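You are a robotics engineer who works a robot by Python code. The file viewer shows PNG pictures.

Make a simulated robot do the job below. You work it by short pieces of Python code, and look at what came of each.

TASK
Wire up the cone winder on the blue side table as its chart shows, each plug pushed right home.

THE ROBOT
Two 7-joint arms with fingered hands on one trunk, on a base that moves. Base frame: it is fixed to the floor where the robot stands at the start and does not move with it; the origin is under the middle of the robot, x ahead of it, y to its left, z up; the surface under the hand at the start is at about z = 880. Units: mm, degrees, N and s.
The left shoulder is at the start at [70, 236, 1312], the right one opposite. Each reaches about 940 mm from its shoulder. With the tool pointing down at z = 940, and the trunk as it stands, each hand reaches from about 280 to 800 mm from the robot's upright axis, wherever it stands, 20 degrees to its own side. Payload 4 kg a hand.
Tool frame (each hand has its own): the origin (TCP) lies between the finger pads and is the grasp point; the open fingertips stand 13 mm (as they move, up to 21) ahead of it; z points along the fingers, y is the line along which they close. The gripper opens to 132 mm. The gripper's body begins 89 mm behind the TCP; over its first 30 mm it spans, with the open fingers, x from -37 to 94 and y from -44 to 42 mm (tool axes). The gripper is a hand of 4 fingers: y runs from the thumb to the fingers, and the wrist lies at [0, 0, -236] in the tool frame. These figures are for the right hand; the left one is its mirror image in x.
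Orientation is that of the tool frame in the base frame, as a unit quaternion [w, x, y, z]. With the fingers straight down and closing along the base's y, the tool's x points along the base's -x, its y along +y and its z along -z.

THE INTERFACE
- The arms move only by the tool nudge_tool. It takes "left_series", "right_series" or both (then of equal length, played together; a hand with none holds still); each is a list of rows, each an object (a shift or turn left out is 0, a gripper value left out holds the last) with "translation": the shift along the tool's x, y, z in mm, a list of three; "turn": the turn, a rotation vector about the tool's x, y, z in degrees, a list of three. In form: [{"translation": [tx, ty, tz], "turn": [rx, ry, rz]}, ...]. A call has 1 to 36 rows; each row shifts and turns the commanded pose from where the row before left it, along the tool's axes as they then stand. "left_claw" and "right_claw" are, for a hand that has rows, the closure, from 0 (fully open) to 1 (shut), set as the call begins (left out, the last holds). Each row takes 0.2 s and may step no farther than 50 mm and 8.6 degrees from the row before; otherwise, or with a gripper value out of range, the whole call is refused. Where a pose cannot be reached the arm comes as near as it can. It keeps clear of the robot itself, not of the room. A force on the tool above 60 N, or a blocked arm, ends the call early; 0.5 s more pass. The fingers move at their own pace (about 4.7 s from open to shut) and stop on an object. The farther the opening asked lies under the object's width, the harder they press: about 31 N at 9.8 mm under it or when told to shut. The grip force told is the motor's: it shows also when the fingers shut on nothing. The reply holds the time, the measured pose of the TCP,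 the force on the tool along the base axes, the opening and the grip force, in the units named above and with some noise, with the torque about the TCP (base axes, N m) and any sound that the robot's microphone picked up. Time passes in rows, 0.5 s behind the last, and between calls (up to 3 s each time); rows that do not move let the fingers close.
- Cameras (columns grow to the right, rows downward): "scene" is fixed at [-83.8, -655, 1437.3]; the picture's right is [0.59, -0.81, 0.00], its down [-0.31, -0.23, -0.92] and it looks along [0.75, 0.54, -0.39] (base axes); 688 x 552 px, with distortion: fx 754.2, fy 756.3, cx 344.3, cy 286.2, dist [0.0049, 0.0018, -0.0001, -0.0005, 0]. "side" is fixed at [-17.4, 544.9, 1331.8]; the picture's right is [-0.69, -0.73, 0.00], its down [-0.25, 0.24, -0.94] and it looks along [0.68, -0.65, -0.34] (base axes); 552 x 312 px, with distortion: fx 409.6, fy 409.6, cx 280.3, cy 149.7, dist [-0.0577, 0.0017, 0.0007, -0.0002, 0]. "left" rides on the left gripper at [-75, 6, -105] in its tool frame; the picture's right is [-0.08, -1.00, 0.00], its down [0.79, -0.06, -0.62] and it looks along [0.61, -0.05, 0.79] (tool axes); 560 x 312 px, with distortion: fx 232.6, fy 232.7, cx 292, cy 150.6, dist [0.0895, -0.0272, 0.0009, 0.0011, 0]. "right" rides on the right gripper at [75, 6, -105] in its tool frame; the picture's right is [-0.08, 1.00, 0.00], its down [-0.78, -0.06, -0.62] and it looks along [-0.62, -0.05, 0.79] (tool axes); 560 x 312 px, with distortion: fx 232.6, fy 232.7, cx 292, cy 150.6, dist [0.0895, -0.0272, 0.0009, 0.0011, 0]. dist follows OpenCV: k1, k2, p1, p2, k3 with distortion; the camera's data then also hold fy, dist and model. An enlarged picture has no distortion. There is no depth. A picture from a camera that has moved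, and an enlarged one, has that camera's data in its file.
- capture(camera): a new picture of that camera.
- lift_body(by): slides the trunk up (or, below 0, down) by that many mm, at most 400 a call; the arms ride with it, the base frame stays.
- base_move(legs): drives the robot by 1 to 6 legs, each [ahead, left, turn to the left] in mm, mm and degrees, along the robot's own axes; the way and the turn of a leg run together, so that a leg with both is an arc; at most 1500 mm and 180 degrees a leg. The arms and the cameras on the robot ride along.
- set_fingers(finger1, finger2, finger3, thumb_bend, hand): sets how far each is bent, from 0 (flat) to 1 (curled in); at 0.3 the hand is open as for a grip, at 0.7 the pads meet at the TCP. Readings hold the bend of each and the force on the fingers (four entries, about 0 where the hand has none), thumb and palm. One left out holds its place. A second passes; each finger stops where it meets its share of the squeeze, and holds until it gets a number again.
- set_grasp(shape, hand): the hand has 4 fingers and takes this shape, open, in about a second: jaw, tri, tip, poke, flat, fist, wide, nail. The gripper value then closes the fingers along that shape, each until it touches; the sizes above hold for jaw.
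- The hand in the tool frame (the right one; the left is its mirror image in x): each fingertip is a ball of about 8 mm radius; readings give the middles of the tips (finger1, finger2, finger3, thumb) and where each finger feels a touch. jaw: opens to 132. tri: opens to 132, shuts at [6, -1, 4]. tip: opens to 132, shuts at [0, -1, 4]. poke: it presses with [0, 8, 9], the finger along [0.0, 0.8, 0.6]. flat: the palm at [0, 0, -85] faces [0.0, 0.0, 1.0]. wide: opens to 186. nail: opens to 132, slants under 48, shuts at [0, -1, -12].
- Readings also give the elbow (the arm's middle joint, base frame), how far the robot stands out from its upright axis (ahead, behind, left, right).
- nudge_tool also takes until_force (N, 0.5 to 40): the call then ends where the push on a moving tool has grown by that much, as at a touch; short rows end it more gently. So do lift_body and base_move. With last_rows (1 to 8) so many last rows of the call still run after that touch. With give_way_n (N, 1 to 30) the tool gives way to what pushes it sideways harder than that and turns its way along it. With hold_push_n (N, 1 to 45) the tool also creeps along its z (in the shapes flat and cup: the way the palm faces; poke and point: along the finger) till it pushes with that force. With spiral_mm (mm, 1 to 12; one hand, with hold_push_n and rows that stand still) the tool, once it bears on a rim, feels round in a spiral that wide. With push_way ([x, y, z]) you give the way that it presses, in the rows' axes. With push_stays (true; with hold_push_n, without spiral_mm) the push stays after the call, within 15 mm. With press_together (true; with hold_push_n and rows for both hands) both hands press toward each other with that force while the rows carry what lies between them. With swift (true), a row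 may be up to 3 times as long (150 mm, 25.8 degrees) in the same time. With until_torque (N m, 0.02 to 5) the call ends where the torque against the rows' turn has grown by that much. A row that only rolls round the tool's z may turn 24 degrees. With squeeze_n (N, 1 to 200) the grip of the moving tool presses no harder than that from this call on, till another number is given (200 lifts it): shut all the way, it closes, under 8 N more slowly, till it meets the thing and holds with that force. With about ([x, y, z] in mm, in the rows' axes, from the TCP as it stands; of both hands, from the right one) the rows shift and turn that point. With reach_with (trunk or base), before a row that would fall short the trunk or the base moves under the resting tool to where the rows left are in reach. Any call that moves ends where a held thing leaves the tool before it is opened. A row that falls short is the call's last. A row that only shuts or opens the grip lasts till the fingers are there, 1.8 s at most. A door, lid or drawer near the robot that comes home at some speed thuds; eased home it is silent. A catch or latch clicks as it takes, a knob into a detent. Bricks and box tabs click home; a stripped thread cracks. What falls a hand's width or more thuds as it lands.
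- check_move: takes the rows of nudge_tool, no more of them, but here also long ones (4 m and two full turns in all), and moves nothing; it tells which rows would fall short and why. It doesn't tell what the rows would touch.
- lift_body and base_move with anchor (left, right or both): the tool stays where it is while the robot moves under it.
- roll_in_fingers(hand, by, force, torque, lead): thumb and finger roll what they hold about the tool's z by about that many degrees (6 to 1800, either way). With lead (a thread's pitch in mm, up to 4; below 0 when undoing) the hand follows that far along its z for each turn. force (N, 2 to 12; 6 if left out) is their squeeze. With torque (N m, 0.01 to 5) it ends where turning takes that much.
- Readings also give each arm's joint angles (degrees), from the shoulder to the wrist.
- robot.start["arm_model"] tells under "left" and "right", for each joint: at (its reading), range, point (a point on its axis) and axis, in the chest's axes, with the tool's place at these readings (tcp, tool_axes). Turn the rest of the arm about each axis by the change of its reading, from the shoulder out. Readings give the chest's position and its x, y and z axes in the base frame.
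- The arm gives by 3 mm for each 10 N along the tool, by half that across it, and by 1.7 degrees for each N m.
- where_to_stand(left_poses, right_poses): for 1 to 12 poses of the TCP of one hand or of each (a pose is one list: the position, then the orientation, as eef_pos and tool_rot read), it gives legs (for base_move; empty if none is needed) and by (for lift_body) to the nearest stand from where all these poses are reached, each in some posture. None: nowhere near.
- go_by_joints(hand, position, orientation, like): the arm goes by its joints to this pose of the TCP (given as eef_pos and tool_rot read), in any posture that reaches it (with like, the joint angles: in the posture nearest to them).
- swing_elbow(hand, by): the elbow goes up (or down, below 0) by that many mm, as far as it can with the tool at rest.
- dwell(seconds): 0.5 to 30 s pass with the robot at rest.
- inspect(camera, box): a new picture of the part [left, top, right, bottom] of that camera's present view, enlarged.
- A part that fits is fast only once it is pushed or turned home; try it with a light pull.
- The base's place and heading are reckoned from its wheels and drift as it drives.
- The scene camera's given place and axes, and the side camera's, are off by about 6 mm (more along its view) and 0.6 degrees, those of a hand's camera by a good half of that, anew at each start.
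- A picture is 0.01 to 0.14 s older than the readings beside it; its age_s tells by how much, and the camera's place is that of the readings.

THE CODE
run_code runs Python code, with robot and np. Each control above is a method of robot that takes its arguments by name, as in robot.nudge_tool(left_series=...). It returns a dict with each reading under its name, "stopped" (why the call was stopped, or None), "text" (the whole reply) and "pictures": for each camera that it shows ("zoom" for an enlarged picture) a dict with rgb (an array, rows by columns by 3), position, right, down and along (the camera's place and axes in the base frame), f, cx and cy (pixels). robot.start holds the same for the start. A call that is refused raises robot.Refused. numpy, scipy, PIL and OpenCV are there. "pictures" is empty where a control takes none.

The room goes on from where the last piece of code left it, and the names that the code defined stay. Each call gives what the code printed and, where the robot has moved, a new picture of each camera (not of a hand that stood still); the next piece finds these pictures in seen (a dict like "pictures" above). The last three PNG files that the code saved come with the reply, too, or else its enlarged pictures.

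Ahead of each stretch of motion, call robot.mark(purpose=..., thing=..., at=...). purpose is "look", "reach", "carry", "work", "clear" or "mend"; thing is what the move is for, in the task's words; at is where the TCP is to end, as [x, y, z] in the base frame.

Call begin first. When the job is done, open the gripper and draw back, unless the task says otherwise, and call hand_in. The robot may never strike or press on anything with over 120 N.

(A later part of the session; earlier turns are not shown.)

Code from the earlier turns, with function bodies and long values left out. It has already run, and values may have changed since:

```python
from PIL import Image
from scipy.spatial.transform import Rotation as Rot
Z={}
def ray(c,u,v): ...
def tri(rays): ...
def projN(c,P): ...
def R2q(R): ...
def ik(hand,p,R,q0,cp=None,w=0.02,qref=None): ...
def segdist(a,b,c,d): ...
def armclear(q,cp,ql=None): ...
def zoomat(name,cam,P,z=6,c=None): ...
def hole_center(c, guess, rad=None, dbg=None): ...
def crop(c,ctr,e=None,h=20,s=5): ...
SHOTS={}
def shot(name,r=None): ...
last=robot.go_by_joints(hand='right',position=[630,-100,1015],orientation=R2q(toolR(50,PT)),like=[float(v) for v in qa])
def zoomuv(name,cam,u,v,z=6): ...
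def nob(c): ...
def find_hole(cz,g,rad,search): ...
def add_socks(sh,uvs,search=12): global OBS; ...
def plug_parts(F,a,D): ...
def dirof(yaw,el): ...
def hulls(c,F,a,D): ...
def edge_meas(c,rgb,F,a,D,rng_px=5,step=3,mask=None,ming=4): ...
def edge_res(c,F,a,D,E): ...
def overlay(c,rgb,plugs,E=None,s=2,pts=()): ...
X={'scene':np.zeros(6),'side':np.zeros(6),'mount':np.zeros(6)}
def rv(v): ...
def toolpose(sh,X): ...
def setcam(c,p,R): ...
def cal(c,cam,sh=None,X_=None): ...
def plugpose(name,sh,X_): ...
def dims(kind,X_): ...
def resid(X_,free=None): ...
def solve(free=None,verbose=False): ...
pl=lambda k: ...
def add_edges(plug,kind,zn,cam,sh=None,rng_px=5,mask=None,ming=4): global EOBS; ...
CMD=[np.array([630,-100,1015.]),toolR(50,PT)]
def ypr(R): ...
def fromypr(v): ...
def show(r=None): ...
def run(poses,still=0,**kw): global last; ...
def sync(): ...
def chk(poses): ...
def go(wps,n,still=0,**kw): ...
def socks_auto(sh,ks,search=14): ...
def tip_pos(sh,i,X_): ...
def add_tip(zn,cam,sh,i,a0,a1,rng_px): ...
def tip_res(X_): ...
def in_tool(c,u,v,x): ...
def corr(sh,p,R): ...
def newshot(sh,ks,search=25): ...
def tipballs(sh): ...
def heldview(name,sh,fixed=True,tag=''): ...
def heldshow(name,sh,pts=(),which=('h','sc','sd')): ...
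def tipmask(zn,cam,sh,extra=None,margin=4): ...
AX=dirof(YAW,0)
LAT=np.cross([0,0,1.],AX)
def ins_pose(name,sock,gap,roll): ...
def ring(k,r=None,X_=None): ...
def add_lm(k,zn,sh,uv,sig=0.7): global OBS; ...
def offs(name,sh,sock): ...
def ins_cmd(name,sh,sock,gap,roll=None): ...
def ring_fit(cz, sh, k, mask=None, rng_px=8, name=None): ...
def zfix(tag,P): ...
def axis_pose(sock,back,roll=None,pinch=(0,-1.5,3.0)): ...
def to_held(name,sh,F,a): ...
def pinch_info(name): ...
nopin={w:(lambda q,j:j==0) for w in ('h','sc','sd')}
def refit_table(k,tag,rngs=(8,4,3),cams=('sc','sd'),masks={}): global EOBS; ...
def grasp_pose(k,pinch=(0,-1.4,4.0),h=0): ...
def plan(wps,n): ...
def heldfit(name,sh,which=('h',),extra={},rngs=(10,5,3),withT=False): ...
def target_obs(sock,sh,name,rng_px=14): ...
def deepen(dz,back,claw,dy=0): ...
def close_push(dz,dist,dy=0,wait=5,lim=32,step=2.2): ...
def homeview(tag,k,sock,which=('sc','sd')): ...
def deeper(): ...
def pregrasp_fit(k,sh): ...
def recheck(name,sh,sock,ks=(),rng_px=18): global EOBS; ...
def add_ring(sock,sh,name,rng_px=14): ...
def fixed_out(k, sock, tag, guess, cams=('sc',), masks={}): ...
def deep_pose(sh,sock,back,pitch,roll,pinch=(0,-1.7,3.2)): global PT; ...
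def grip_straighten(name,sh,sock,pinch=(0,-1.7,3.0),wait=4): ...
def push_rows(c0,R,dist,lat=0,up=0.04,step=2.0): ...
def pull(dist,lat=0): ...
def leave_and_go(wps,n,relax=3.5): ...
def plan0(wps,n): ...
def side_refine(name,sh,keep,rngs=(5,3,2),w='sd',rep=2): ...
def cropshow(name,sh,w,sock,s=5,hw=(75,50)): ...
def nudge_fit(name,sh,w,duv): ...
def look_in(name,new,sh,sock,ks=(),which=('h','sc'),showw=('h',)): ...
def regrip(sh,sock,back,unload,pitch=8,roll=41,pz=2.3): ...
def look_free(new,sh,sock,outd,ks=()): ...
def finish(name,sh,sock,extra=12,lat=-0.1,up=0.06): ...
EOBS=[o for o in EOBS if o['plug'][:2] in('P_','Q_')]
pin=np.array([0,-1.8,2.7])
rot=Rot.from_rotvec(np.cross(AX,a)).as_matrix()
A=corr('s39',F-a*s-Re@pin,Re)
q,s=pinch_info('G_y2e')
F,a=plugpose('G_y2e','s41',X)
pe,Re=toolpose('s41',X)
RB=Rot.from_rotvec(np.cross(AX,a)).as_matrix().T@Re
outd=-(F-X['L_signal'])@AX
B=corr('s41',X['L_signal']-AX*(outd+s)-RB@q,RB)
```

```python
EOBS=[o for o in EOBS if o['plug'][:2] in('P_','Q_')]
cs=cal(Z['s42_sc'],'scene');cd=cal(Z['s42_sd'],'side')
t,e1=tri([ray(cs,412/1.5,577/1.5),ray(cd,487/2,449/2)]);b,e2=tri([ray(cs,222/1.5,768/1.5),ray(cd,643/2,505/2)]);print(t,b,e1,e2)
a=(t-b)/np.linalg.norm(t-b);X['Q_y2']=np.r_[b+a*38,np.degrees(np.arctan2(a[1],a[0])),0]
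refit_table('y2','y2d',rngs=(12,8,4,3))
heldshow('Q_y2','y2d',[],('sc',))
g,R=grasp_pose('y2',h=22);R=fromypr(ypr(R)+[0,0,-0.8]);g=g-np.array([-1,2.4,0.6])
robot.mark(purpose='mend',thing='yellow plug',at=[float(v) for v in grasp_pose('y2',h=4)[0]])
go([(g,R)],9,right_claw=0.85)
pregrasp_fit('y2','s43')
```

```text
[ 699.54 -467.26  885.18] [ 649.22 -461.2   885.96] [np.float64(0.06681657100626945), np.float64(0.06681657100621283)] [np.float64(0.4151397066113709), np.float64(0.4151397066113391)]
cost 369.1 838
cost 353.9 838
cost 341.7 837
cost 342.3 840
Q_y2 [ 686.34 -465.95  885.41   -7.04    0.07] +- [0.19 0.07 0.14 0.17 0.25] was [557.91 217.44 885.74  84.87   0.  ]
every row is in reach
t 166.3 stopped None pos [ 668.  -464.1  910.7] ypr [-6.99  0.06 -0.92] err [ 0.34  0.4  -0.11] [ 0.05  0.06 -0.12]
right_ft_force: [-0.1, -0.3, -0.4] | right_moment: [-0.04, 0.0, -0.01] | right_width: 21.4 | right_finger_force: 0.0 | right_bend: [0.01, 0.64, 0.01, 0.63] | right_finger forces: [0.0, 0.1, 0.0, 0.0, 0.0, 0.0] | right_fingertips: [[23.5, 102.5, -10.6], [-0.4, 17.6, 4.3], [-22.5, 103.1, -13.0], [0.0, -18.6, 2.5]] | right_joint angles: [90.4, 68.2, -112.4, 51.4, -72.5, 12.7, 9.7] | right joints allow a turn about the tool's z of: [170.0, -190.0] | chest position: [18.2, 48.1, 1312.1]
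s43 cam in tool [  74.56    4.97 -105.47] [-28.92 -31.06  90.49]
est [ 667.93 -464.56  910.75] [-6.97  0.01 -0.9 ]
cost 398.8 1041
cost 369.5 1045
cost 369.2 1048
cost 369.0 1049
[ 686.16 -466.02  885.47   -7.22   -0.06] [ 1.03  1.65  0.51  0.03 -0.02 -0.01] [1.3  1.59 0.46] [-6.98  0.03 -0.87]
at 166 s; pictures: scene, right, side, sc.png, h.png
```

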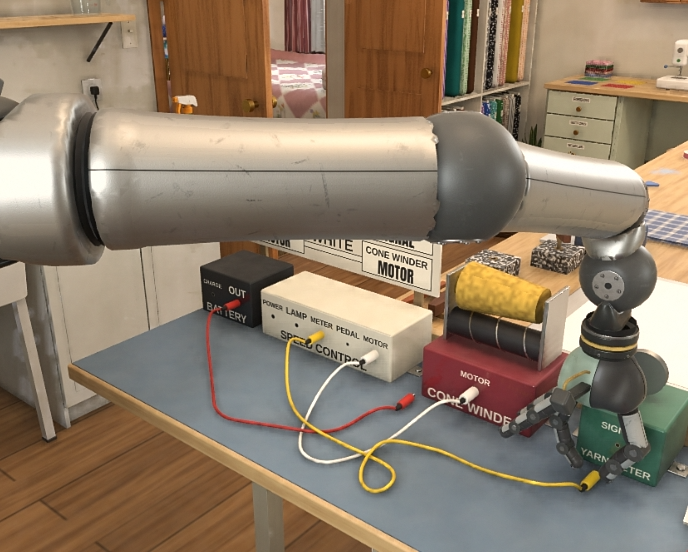

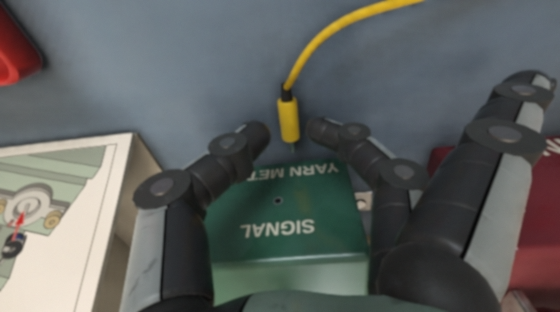

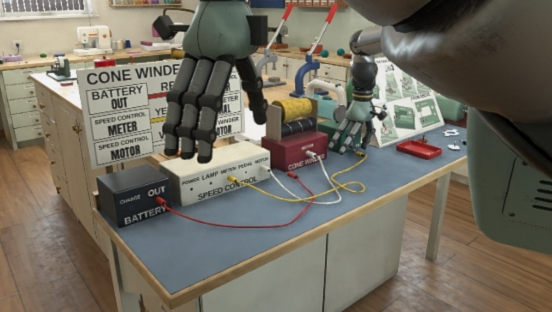

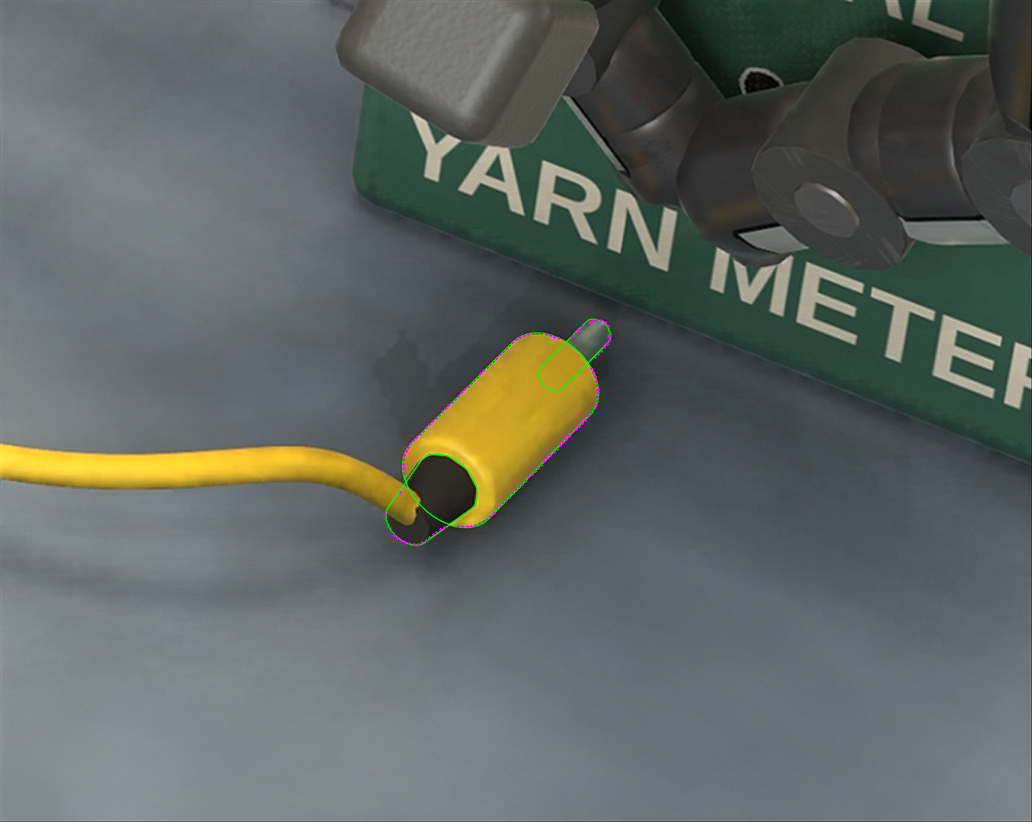

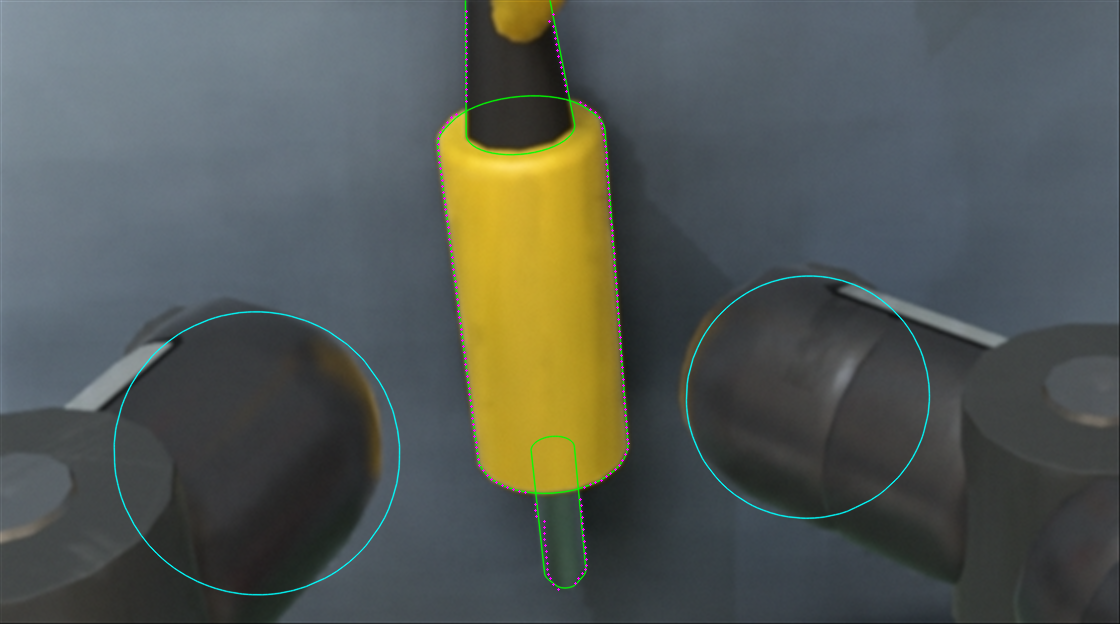

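```python
g,R=grasp_pose('y2',pinch=(0,-1.4,4),h=1.2);g,R=corr('s43',g,fromypr(ypr(R)+[0,0,-0.8]));print(g,ypr(R))
go([(g,R)],7,still=2)
assert 4.5<last['right_mean force'][2]<16
run([],still=5,right_claw=1.0,squeeze_n=15)
```

```text
[ 665.2  -463.71  890.22] [-7.28 -0.03 -0.73]
every row is in reach
t 168.3 stopped None pos [ 664.5 -464.   894.9] ypr [-7.34  0.17 -0.79] err [-0.7  -0.29  4.68] [-0.06  0.2  -0.06]
right_ft_force: [0.4, 0.1, 9.7] | right_mean force: [0.14, 0.17, 9.36] | right_moment: [-0.07, -0.02, 0.03] | right_width: 19.5 | right_finger_force: 0.2 | right_bend: [0.01, 0.64, 0.01, 0.64] | right_finger forces: [0.0, 4.2, 0.0, 0.0, 5.3, 0.1] | right_fingertips: [[23.5, 102.5, -10.6], [-0.4, 17.6, 4.3], [-22.5, 103.1, -13.0], [0.0, -18.6, 2.5]] | right_touch: [-, [-0.7, 16.2, 14.2], -, [0.9, -20.3, 13.6]] | right_joint angles: [87.4, 67.7, -111.9, 50.7, -70.1, 13.5, 10.6] | right joints allow a turn about the tool's z of: [170.0, -190.0] | chest position: [16.8, 48.4, 1312.1]
t 170.8 stopped None pos [ 663.6 -467.1  893.9] ypr [-7.45  0.07 -1.14] err [-1.6  -3.39  3.68] [-0.17  0.11 -0.41]
right_ft_force: [0.0, -3.1, 9.9] | right_mean force: [0.19, -2.94, 10.23] | right_moment: [-0.16, 0.03, -0.02] | right_width: 9.5 | right_finger_force: 4.9 | right_bend: [0.1, 0.69, 0.09, 0.67] | right_finger forces: [0.1, 5.0, 0.0, 0.0, 11.8, 0.0] | right_fingertips: [[23.3, 94.6, -5.1], [-0.2, 10.7, 4.0], [-22.9, 93.6, -4.8], [0.1, -13.0, 3.0]] | right_touch: [-, [0.5, 6.5, 6.6], -, [0.1, -10.1, 10.4]] | right_joint angles: [87.4, 67.7, -112.0, 50.7, -70.1, 13.3, 10.8] | right joints allow a turn about the tool's z of: [170.0, -190.0] | chest position: [16.7, 47.9, 1312.0]
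at 171 s; pictures: scene, right, side
```

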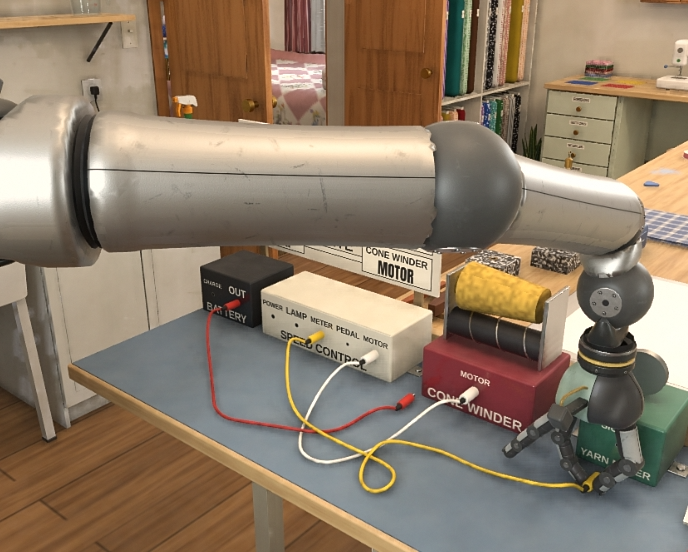

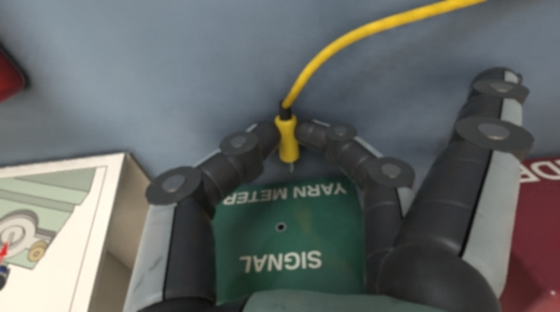

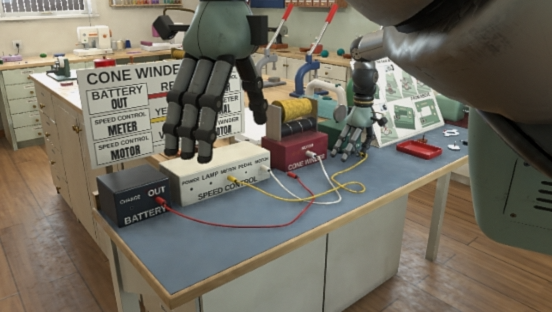

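```python
import inspect as _i
print(CMD[0],ypr(CMD[1]),X['Q_y2'],[ (k,X[k]) for k in X if k.startswith('G_y')])
for c in ['right','scene','side']:
    r=robot.capture(camera=c);Image.fromarray(r['pictures'][c]['rgb']).resize((1120,int(1120*r['pictures'][c]['rgb'].shape[0]/r['pictures'][c]['rgb'].shape[1]))).save(c+'.png')
print(r['text'])
```

```text
[ 665.2  -463.71  890.22] [-7.28 -0.03 -0.73] [ 686.16 -466.02  885.47   -7.22   -0.06] [('G_y1', array([19.05, -3.  , -8.75, -1.11,  0.37])), ('G_y2', array([19.47, -1.07, -9.71, -0.03,  0.06])), ('G_y1b', array([18.71, -3.03, -7.75, -1.3 ,  3.07])), ('G_y1c', array([20.5 , -2.49, -3.59,  0.19, -6.68])), ('G_y2b', array([ 21.11,   0.43, -11.75,   1.24,  -2.82])), ('G_y2c', array([ 14.7 ,  -1.98, -13.98,   3.49,   8.21])), ('G_y2d', array([ 21.91,  -1.62,  -9.21,   2.63, -15.94])), ('G_y2e', array([ 20.42,   0.87,  -6.71,   2.53, -20.71]))]
taken
at 171 s; pictures: right.png, scene.png, side.png
```

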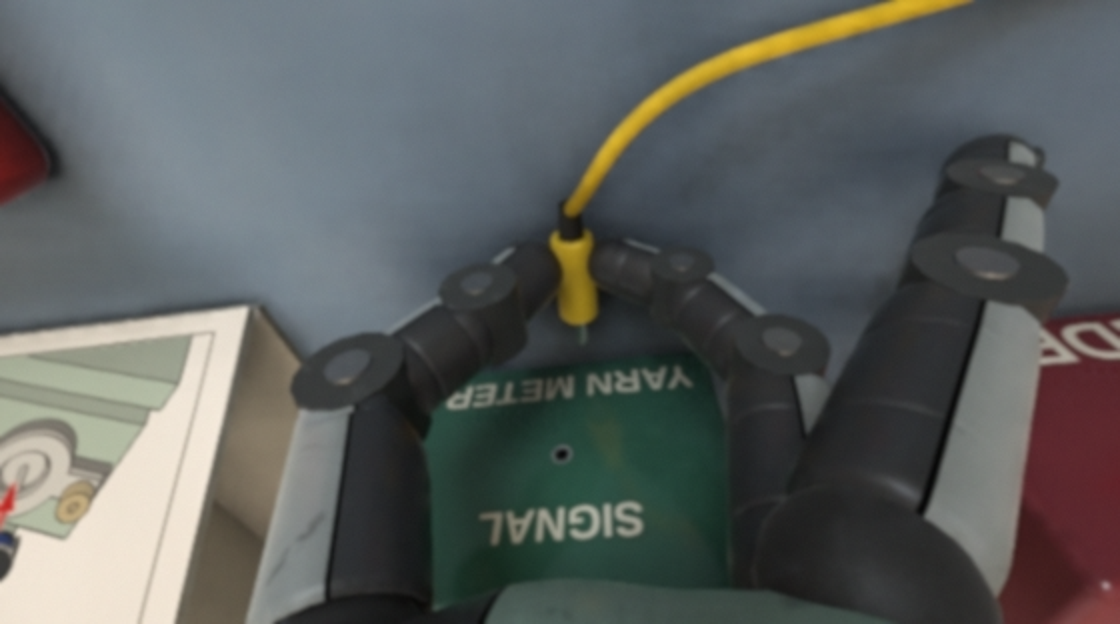

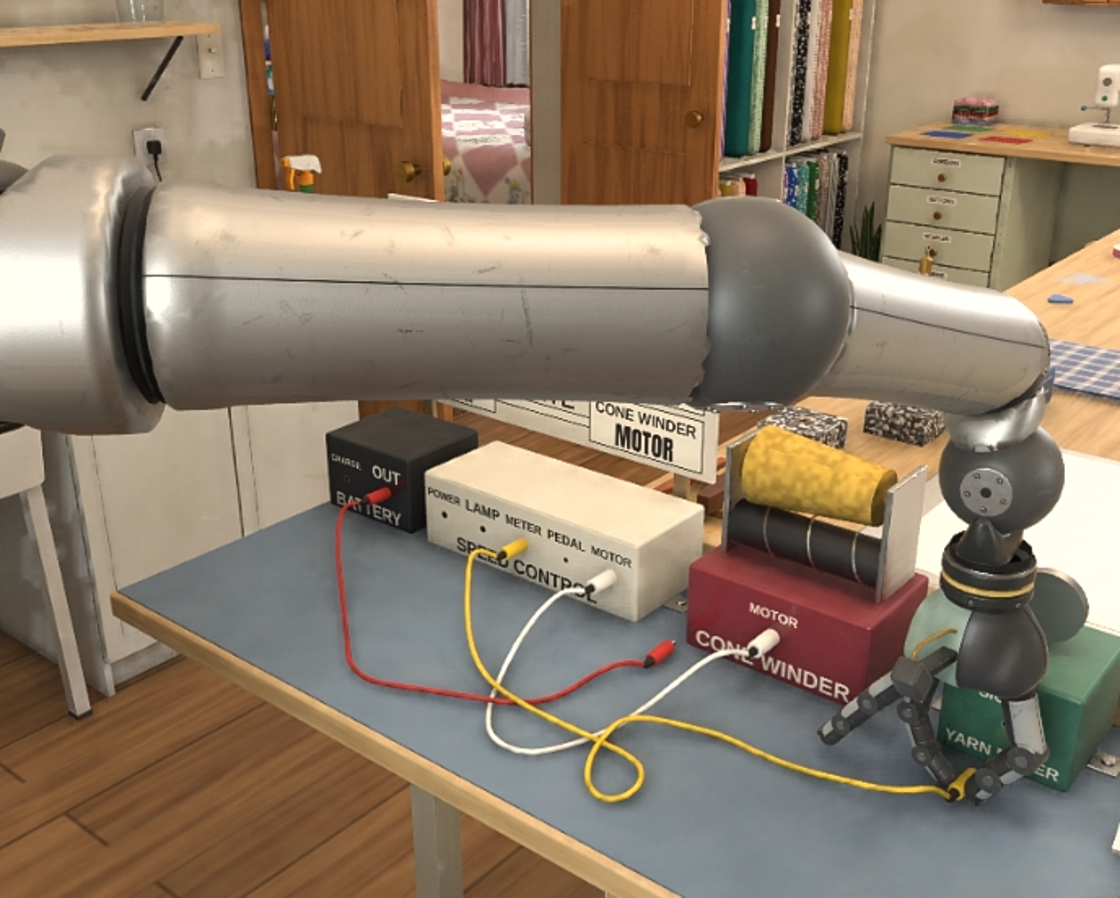

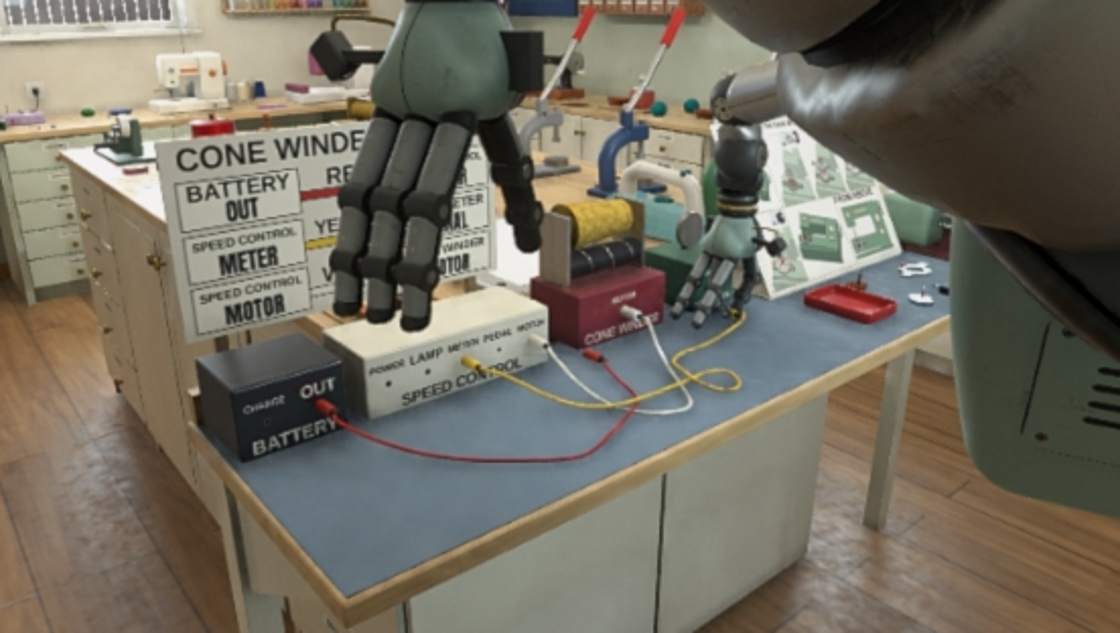

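```python
robot.mark(purpose='mend',thing='yellow plug',at=[665,-464,893])
run([(CMD[0]+[0,-0.5,1.5],CMD[1]),(CMD[0]+[0,-1,3.0],CMD[1])],still=4,right_claw=1.0,squeeze_n=16)
```

```text
t 172.2 stopped None pos [ 664.8 -464.8  894.6] ypr [-7.22 -0.06 -0.92] err [-0.4  -0.09  1.38] [ 0.06 -0.03 -0.19]
right_ft_force: [0.2, -0.7, 2.0] | right_mean force: [-0.49, -0.59, 1.92] | right_moment: [0.02, 0.02, -0.01] | right_width: 9.0 | right_finger_force: 5.1 | right_bend: [0.11, 0.68, 0.08, 0.67] | right_finger forces: [0.0, 4.1, 0.0, 0.0, 4.6, 0.0] | right_fingertips: [[22.6, 93.1, -4.9], [-0.3, 11.4, 4.5], [-22.8, 95.4, -5.2], [0.1, -13.0, 3.0]] | right_touch: [-, [-0.4, 5.7, 6.2], -, [0.0, -4.9, 6.0]] | right_joint angles: [87.5, 67.6, -112.0, 50.4, -70.3, 13.6, 10.4] | right joints allow a turn about the tool's z of: [170.0, -190.0] | chest position: [19.1, 47.6, 1311.7]
at 172 s; pictures: scene, side
```

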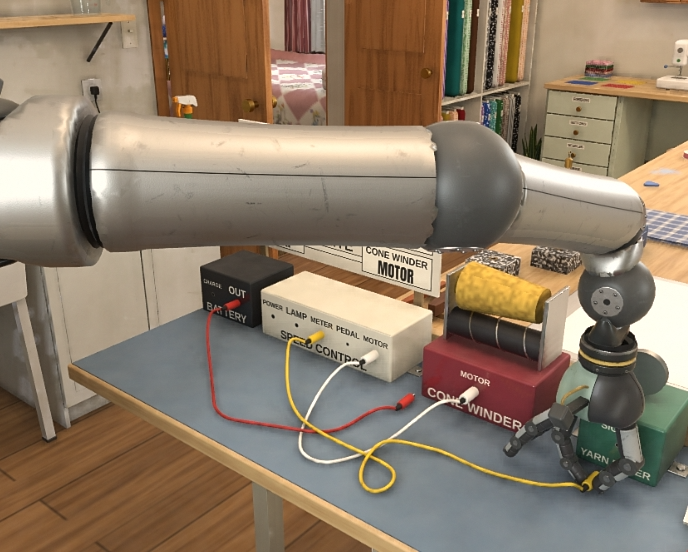

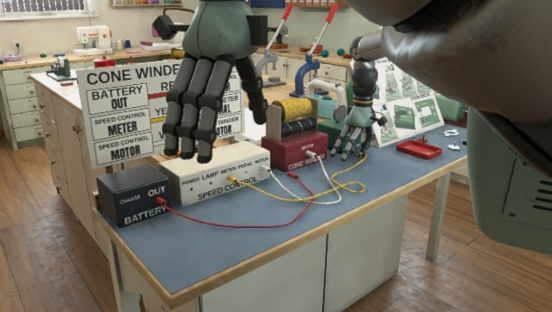

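```python
run([(CMD[0]+[0,-0.2,-0.6],CMD[1])],still=3,right_claw=0.875)
pregrasp_fit('y2','s44')
p,R=corr('s44',*grasp_pose('y2',pinch=(0,-1.6,4),h=2.3));print(p-CMD[0],ypr(R)-ypr(CMD[1]))
```

```text
t 174.3 stopped None pos [ 665.  -464.6  893.6] ypr [-7.22 -0.06 -0.92] err [-0.2   0.31  0.98] [ 0.06 -0.03 -0.19]
right_ft_force: [0.0, -0.6, 3.6] | right_mean force: [0.37, -0.52, 2.28] | right_moment: [-0.03, 0.0, 0.01] | right_width: 14.9 | right_finger_force: 0.0 | right_bend: [0.02, 0.67, 0.04, 0.65] | right_finger forces: [0.0, 2.2, 0.0, 0.1, 1.8, 0.0] | right_fingertips: [[23.7, 102.1, -11.7], [-0.1, 13.7, 4.6], [-22.8, 98.6, -9.3], [0.0, -17.0, 2.8]] | right_touch: [-, [-0.6, 12.0, 14.1], -, [-0.9, -18.9, 12.9]] | right_joint angles: [87.5, 67.7, -111.9, 50.7, -70.3, 13.5, 10.5] | right joints allow a turn about the tool's z of: [170.0, -190.0] | chest position: [18.9, 47.8, 1311.8]
s44 cam in tool [  74.13    6.54 -106.55] [-28.98 -31.26  90.75]
est [ 665.21 -464.53  894.11] [-7.34 -0.03 -0.9 ]
cost 413.6 1111
cost 404.1 1110
cost 394.2 1104
cost 383.1 1089
[ 686.17 -466.01  885.46   -7.19   -0.1 ] [-0.19  1.03 -0.21  0.01 -0.   -0.03] [-0.17  1.41  1.28] [-7.37 -0.03 -0.9 ]
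[ 1.5   1.57 -2.14] [0.18 0.03 0.9 ]
at 174 s; pictures: scene, right, side, h.png
```

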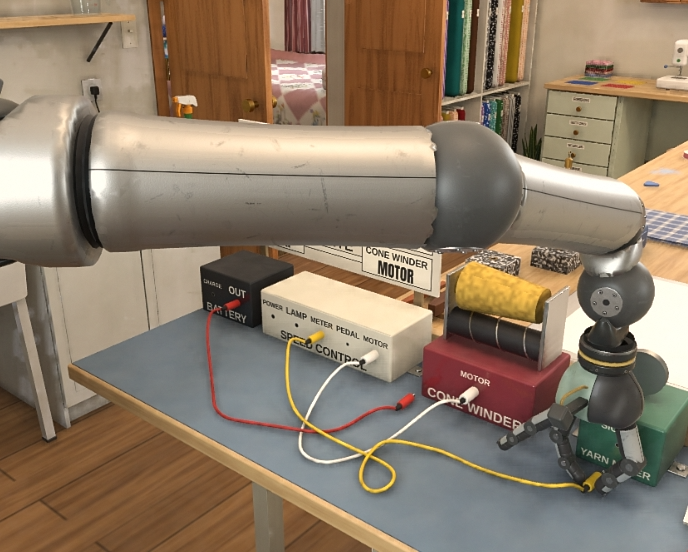

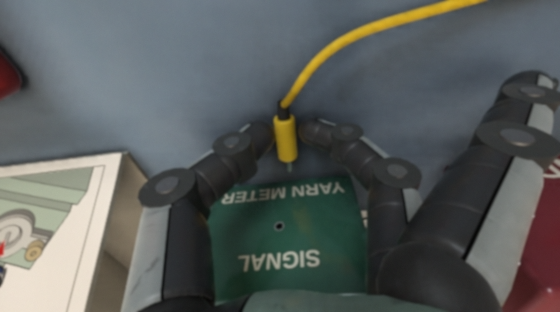

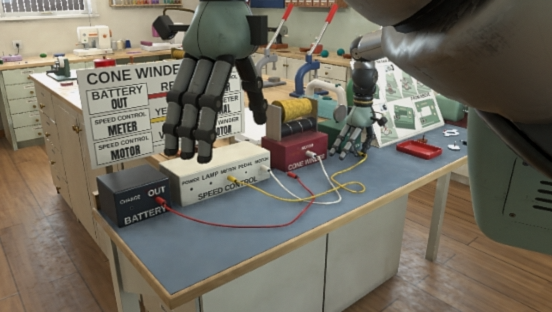

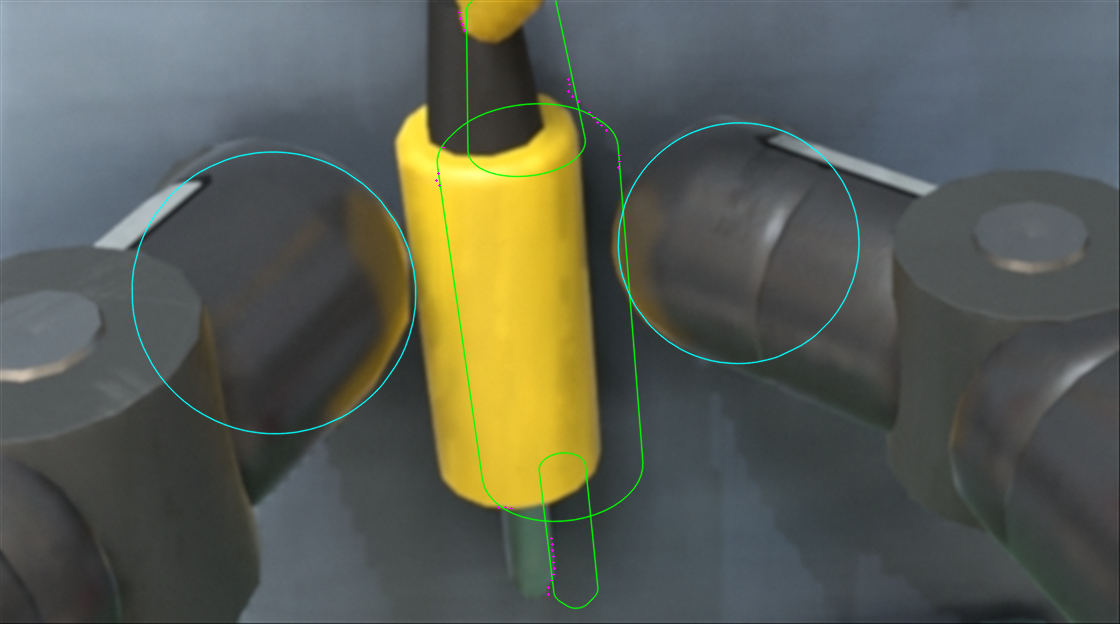

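```python
EOBS=[o for o in EOBS if o['plug'][:2] in('P_','Q_') and o['plug']!='Q_y2']
run([(CMD[0]+[0.5,-0.6,-1.2],CMD[1])],still=5,right_claw=1.0,squeeze_n=15)
```

```text
t 176.1 stopped None pos [ 664.7 -466.5  893.9] ypr [-7.45 -0.05 -1.04] err [-1.   -0.99  2.48] [-0.17 -0.02 -0.3 ]
right_ft_force: [-0.1, -3.5, 6.7] | right_mean force: [-0.39, -3.11, 8.42] | right_moment: [-0.16, 0.02, 0.02] | right_width: 8.1 | right_finger_force: 14.8 | right_bend: [0.15, 0.7, 0.18, 0.67] | right_finger forces: [0.1, 11.4, 0.1, 0.0, 18.5, 0.0] | right_fingertips: [[23.1, 88.8, -2.2], [-0.3, 9.0, 4.1], [-23.0, 87.0, -0.9], [0.1, -13.3, 3.3]] | right_touch: [-, [0.8, 3.9, 6.1], -, [0.5, -8.5, 8.1]] | right_joint angles: [87.4, 67.5, -112.0, 50.4, -70.2, 13.4, 10.5] | right joints allow a turn about the tool's z of: [170.0, -190.0] | chest position: [17.3, 47.8, 1311.0]
at 176 s; pictures: scene, right, side
```

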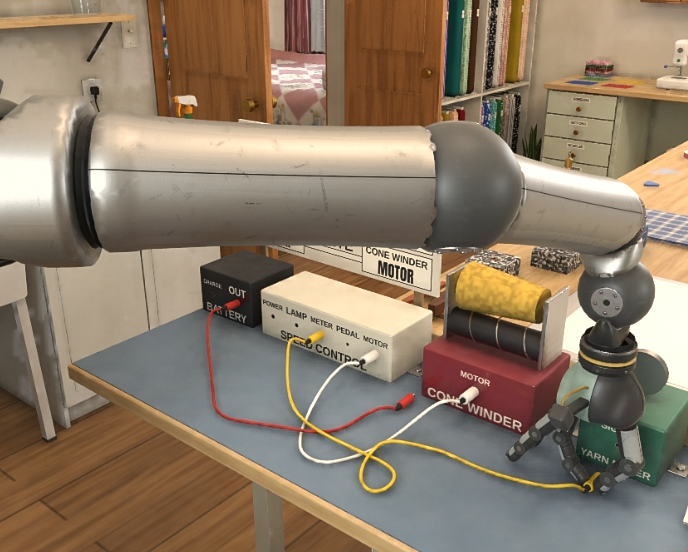

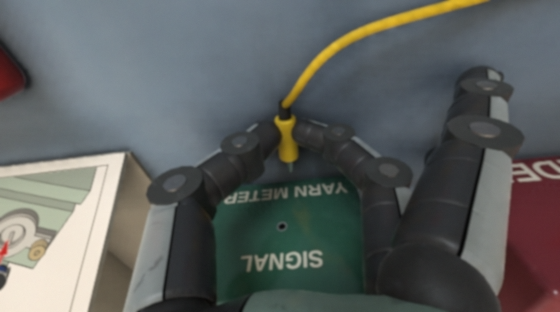

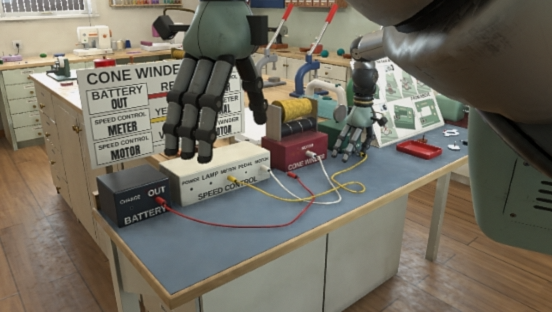

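```python
X['G_y3']=np.array([20.5,-2.2,-8.6,0,0.5]);RL=0
p,R=ins_pose('G_y3','signal',6,RL);p=p+[0,-0.6,-0.3];print(p,ypr(R),CMD[0])
robot.mark(purpose='carry',thing='yellow plug',at=[float(v) for v in p])
go([(CMD[0]+[0,0,12],CMD[1]),(p,R)],7,still=1)
newshot('s45',['signal']);heldview('G_y3','s45');heldfit('G_y3','s45',('h',),rngs=(18,10,5,3));offs('G_y3','s45','signal');heldshow('G_y3','s45',[ring('signal')],('h',));cropshow('G_y3','s45','sc','signal',s=3,hw=(125,80));cropshow('G_y3','s45','sd','signal')
```

```text
[ 671.43 -475.33  927.78] [-3.43 -0.5   0.  ] [ 665.7  -465.51  891.42]
every row is in reach
t 178.2 stopped None pos [ 671.1 -476.2  928.7] ypr [-3.44 -0.68 -0.25] err [-0.33 -0.87  0.92] [-0.01 -0.18 -0.25]
right_ft_force: [-0.8, -0.2, 0.1] | right_moment: [0.0, 0.01, 0.0] | right_width: 7.7 | right_finger_force: 15.2 | right_bend: [0.27, 0.7, 0.26, 0.68] | right_finger forces: [0.1, 12.4, 0.0, 0.0, 12.2, 0.0] | right_fingertips: [[23.1, 77.4, 4.2], [0.0, 10.7, 3.5], [-23.5, 77.8, 3.3], [0.3, -12.5, 3.4]] | right_touch: [-, [0.3, 5.1, 6.2], -, [-0.3, -5.8, 6.1]] | right_joint angles: [91.8, 66.3, -113.1, 45.3, -75.3, 15.3, 1.6] | right joints allow a turn about the tool's z of: [180.0, -180.0] | chest position: [18.2, 47.8, 1312.2]
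s45 cam in tool [  74.2     5.29 -102.65] [-28.97 -31.21  90.53]
signal [263.75 150.74] [2.99 4.53] [ 598.6 -466.1 1032.2]
T_s45 [ 0.82  1.56  0.57  0.01 -0.02  0.05] +- [0.35 0.1  0.36 0.1  0.1  0.1 ]
cost 369.1 659
est [ 672.06 -475.02  928.22] [-3.4  -0.64 -0.24]
cost 408.7 769
cost 394.6 780
cost 388.4 779
cost 380.2 770
G_y3 [20.71 -1.77 -9.55 -0.75  1.68] +- [0.44 0.1  0.47 0.23 1.32] tip [34.16 -1.95 -9.16]
tip (along,left,up) [-5.17 -0.02 -0.61] shoulder [-18.62   0.15  -0.85] ang [-0.71  1.04]
at 178 s; pictures: scene, right, side, h.png, sc_crop.png, sd_crop.png
```

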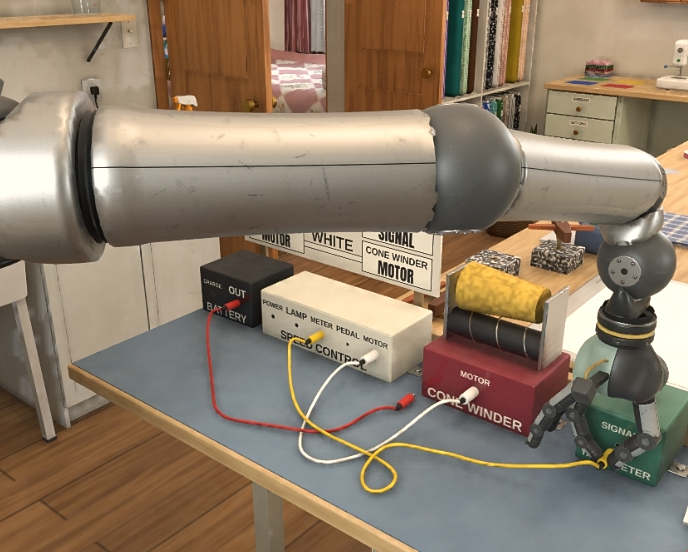

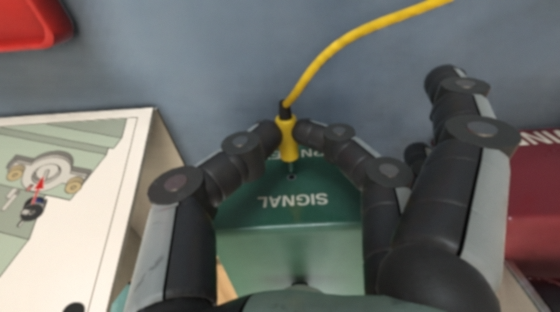

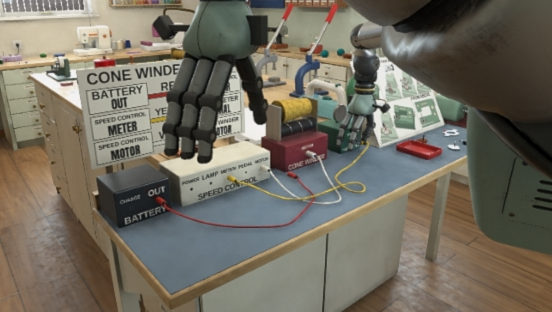

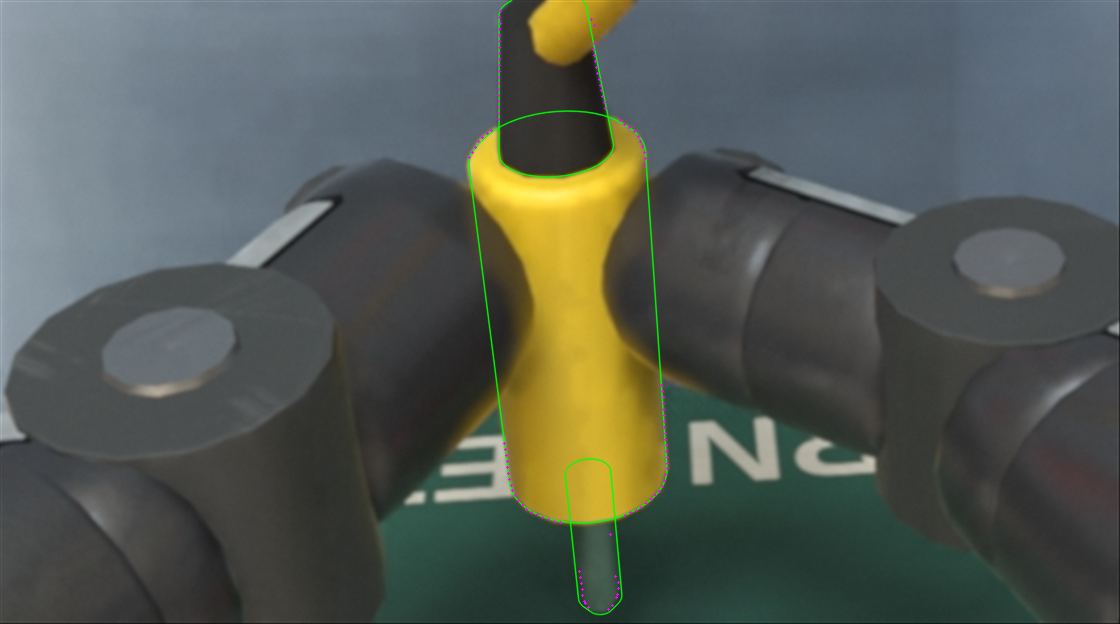

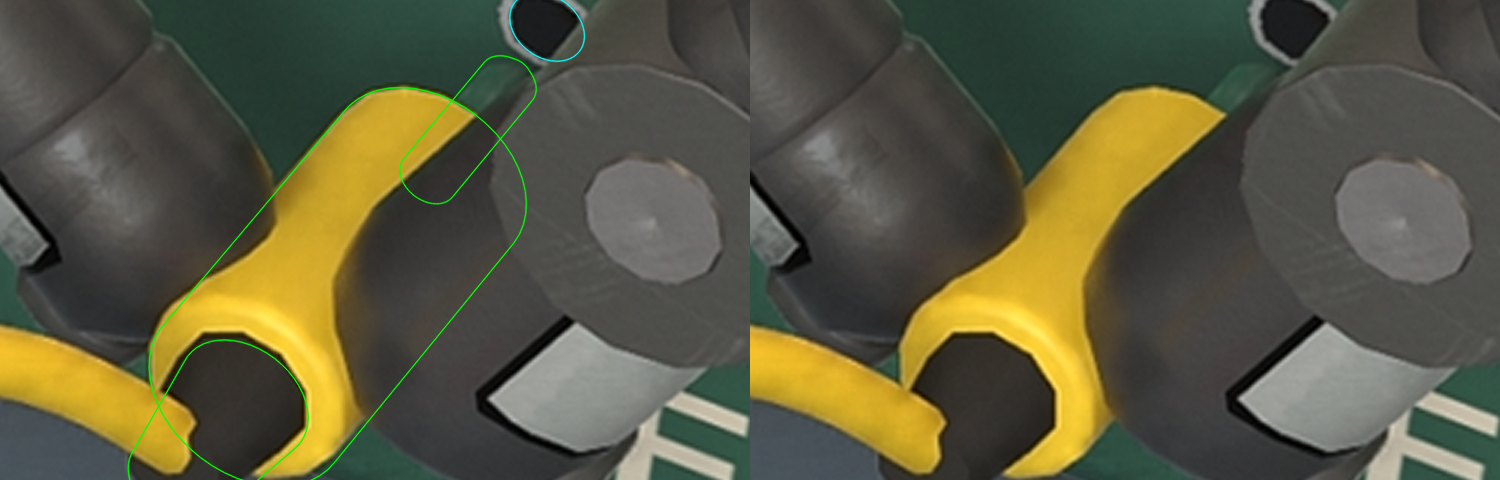

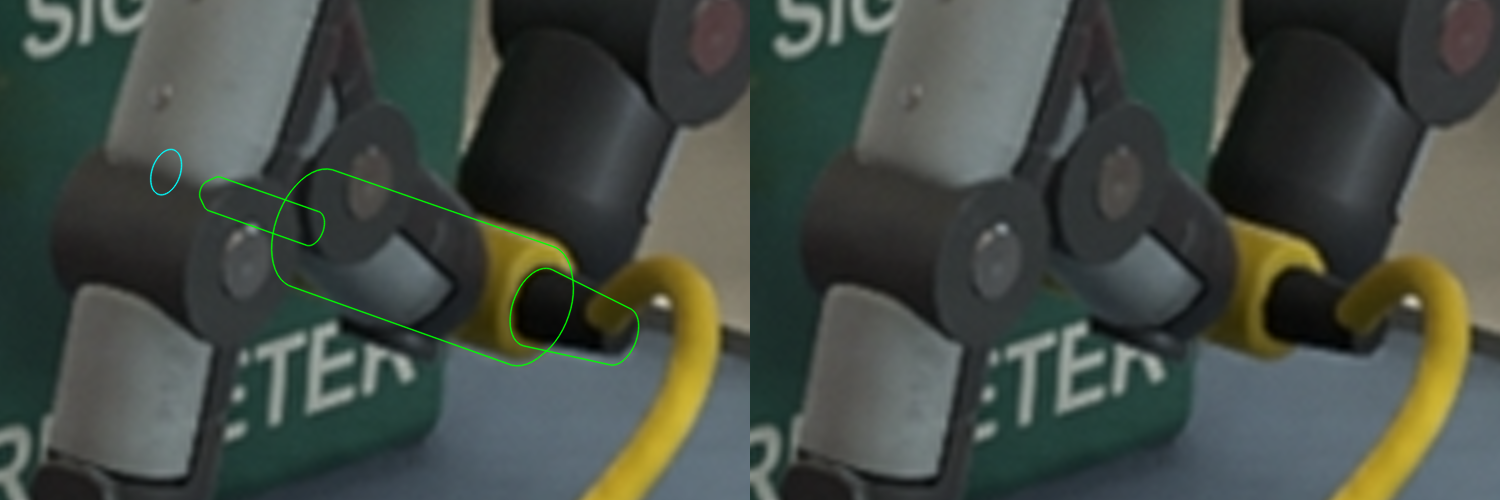

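```python
heldfit('G_y3','s45',('h','sc','sd'),nopin,rngs=(6,4,3),withT=True);offs('G_y3','s45','signal');cropshow('G_y3','s45','sc','signal',s=3,hw=(125,90));cropshow('G_y3','s45','sd','signal')
for g in (5,2.2,-11):
    p,R=ins_cmd('G_y3','s45','signal',g);print(p-CMD[0],ypr(R))
```

```text
cost 383.8 805
cost 383.1 829
cost 378.2 825
G_y3 [20.45 -1.75 -9.37 -0.83  0.25] +- [0.24 0.06 0.3  0.14 0.33] tip [33.9  -1.95 -9.32]
tip (along,left,up) [-5.29 -0.03 -0.92] shoulder [-18.74   0.16  -0.82] ang [-0.81 -0.4 ]
[ 0.17 -0.5   0.69] [-2.62 -0.1   0.25]
[ 2.96 -0.66  0.69] [-2.62 -0.1   0.25]
[16.14 -1.45  0.69] [-2.62 -0.1   0.25]
at 178 s; pictures: sc_crop.png, sd_crop.png
```

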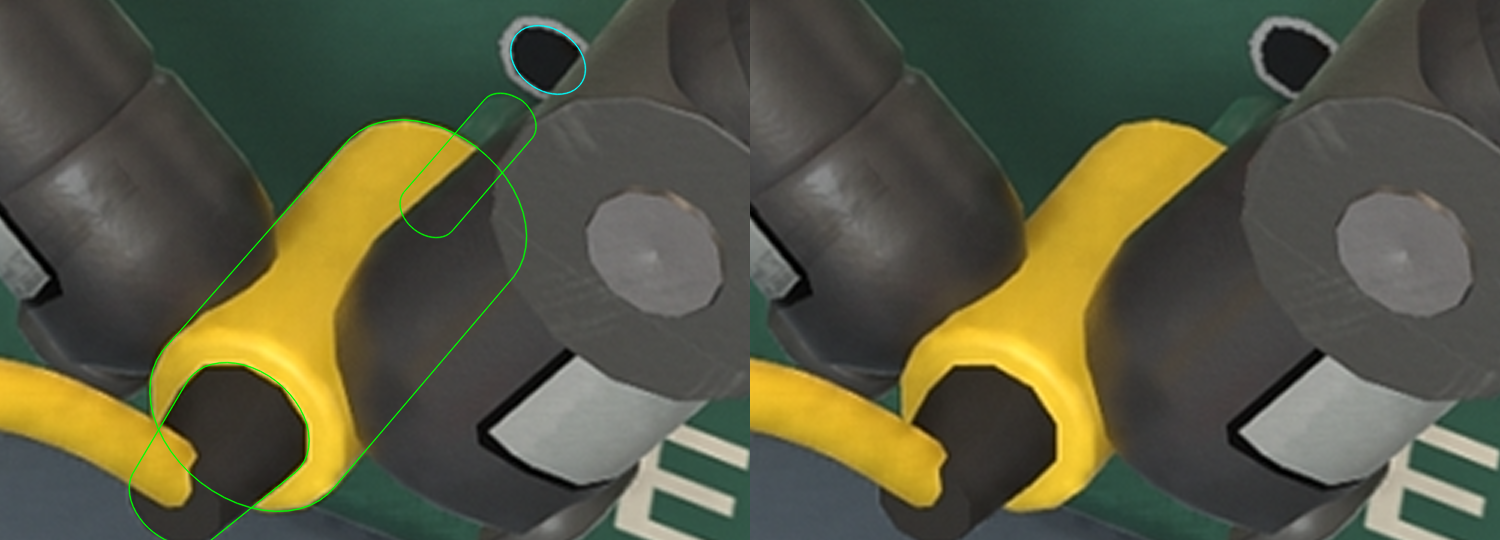

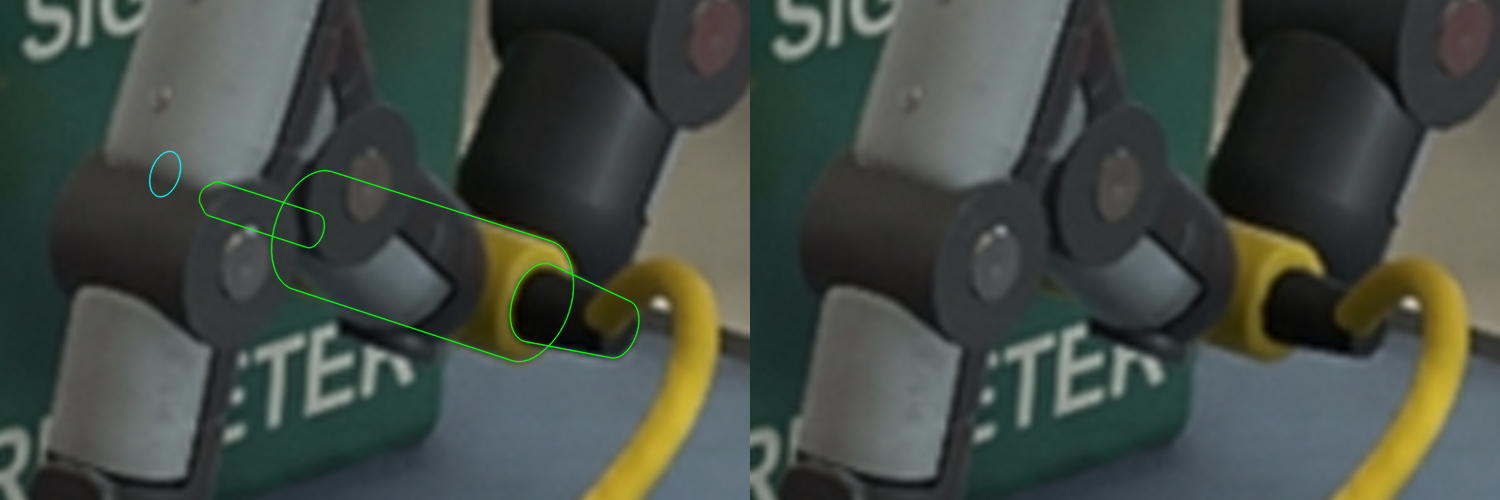

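```python
robot.mark(purpose='work',thing='yellow plug into YARN METER SIGNAL',at=[float(v) for v in ins_cmd('G_y3','s45','signal',-11)[0]])
run([ins_cmd('G_y3','s45','signal',g) for g in (4.2,2.8,1.8)],still=1)
newshot('s46',[]);X['T_s46']=X['T_s45'].copy();heldview('G_y3','s46');heldfit('G_y3','s46',('h','sc','sd'),nopin,rngs=(10,6,3),withT=True);offs('G_y3','s46','signal');print(X['T_s46'])
cropshow('G_y3','s46','sc','signal',s=3,hw=(125,90))
uv=projN(cal(SHOTS['s46']['c'],'right','s46'),X['L_signal']-AX*6);zoomuv('s46_k','right',uv[0],uv[1],6);heldshow('G_y3','s46',[ring('signal')],('k',))
```

```text
t 179.4 stopped None pos [ 675.8 -476.7  929.6] ypr [-2.86 -0.35  0.11] err [ 1.01 -0.68  1.13] [-0.25 -0.25 -0.14]
right_ft_force: [0.2, -0.4, 0.3] | right_moment: [-0.01, 0.02, -0.01] | right_width: 7.7 | right_finger_force: 14.8 | right_bend: [0.27, 0.7, 0.26, 0.68] | right_finger forces: [0.0, 12.3, 0.1, 0.0, 12.1, 0.1] | right_fingertips: [[23.1, 77.4, 4.2], [0.0, 10.7, 3.5], [-23.5, 77.8, 3.3], [0.3, -12.5, 3.4]] | right_touch: [-, [-0.2, 5.4, 5.2], -, [0.6, -6.5, 6.1]] | right_joint angles: [91.6, 65.4, -113.4, 43.3, -75.2, 16.4, 0.3] | right joints allow a turn about the tool's z of: [180.0, -180.0] | chest position: [18.1, 47.7, 1312.2]
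s46 cam in tool [  74.22    5.93 -105.64] [-29.04 -31.3   90.65]
est [ 675.99 -476.85  929.77] [-2.94 -0.28  0.12]
cost 406.6 979
cost 396.1 994
cost 396.0 1000
G_y3 [20.39 -1.77 -9.3  -0.84  0.29] +- [0.1  0.05 0.13 0.1  0.22] tip [33.84 -1.96 -9.23]
tip (along,left,up) [-1.52  0.03  1.03] shoulder [-14.97   0.11   1.03] ang [-0.37 -0.01]
[-0.05  1.34 -0.03  0.01  0.01 -0.02]
at 179 s; pictures: scene, right, side, sc_crop.png, k.png
```

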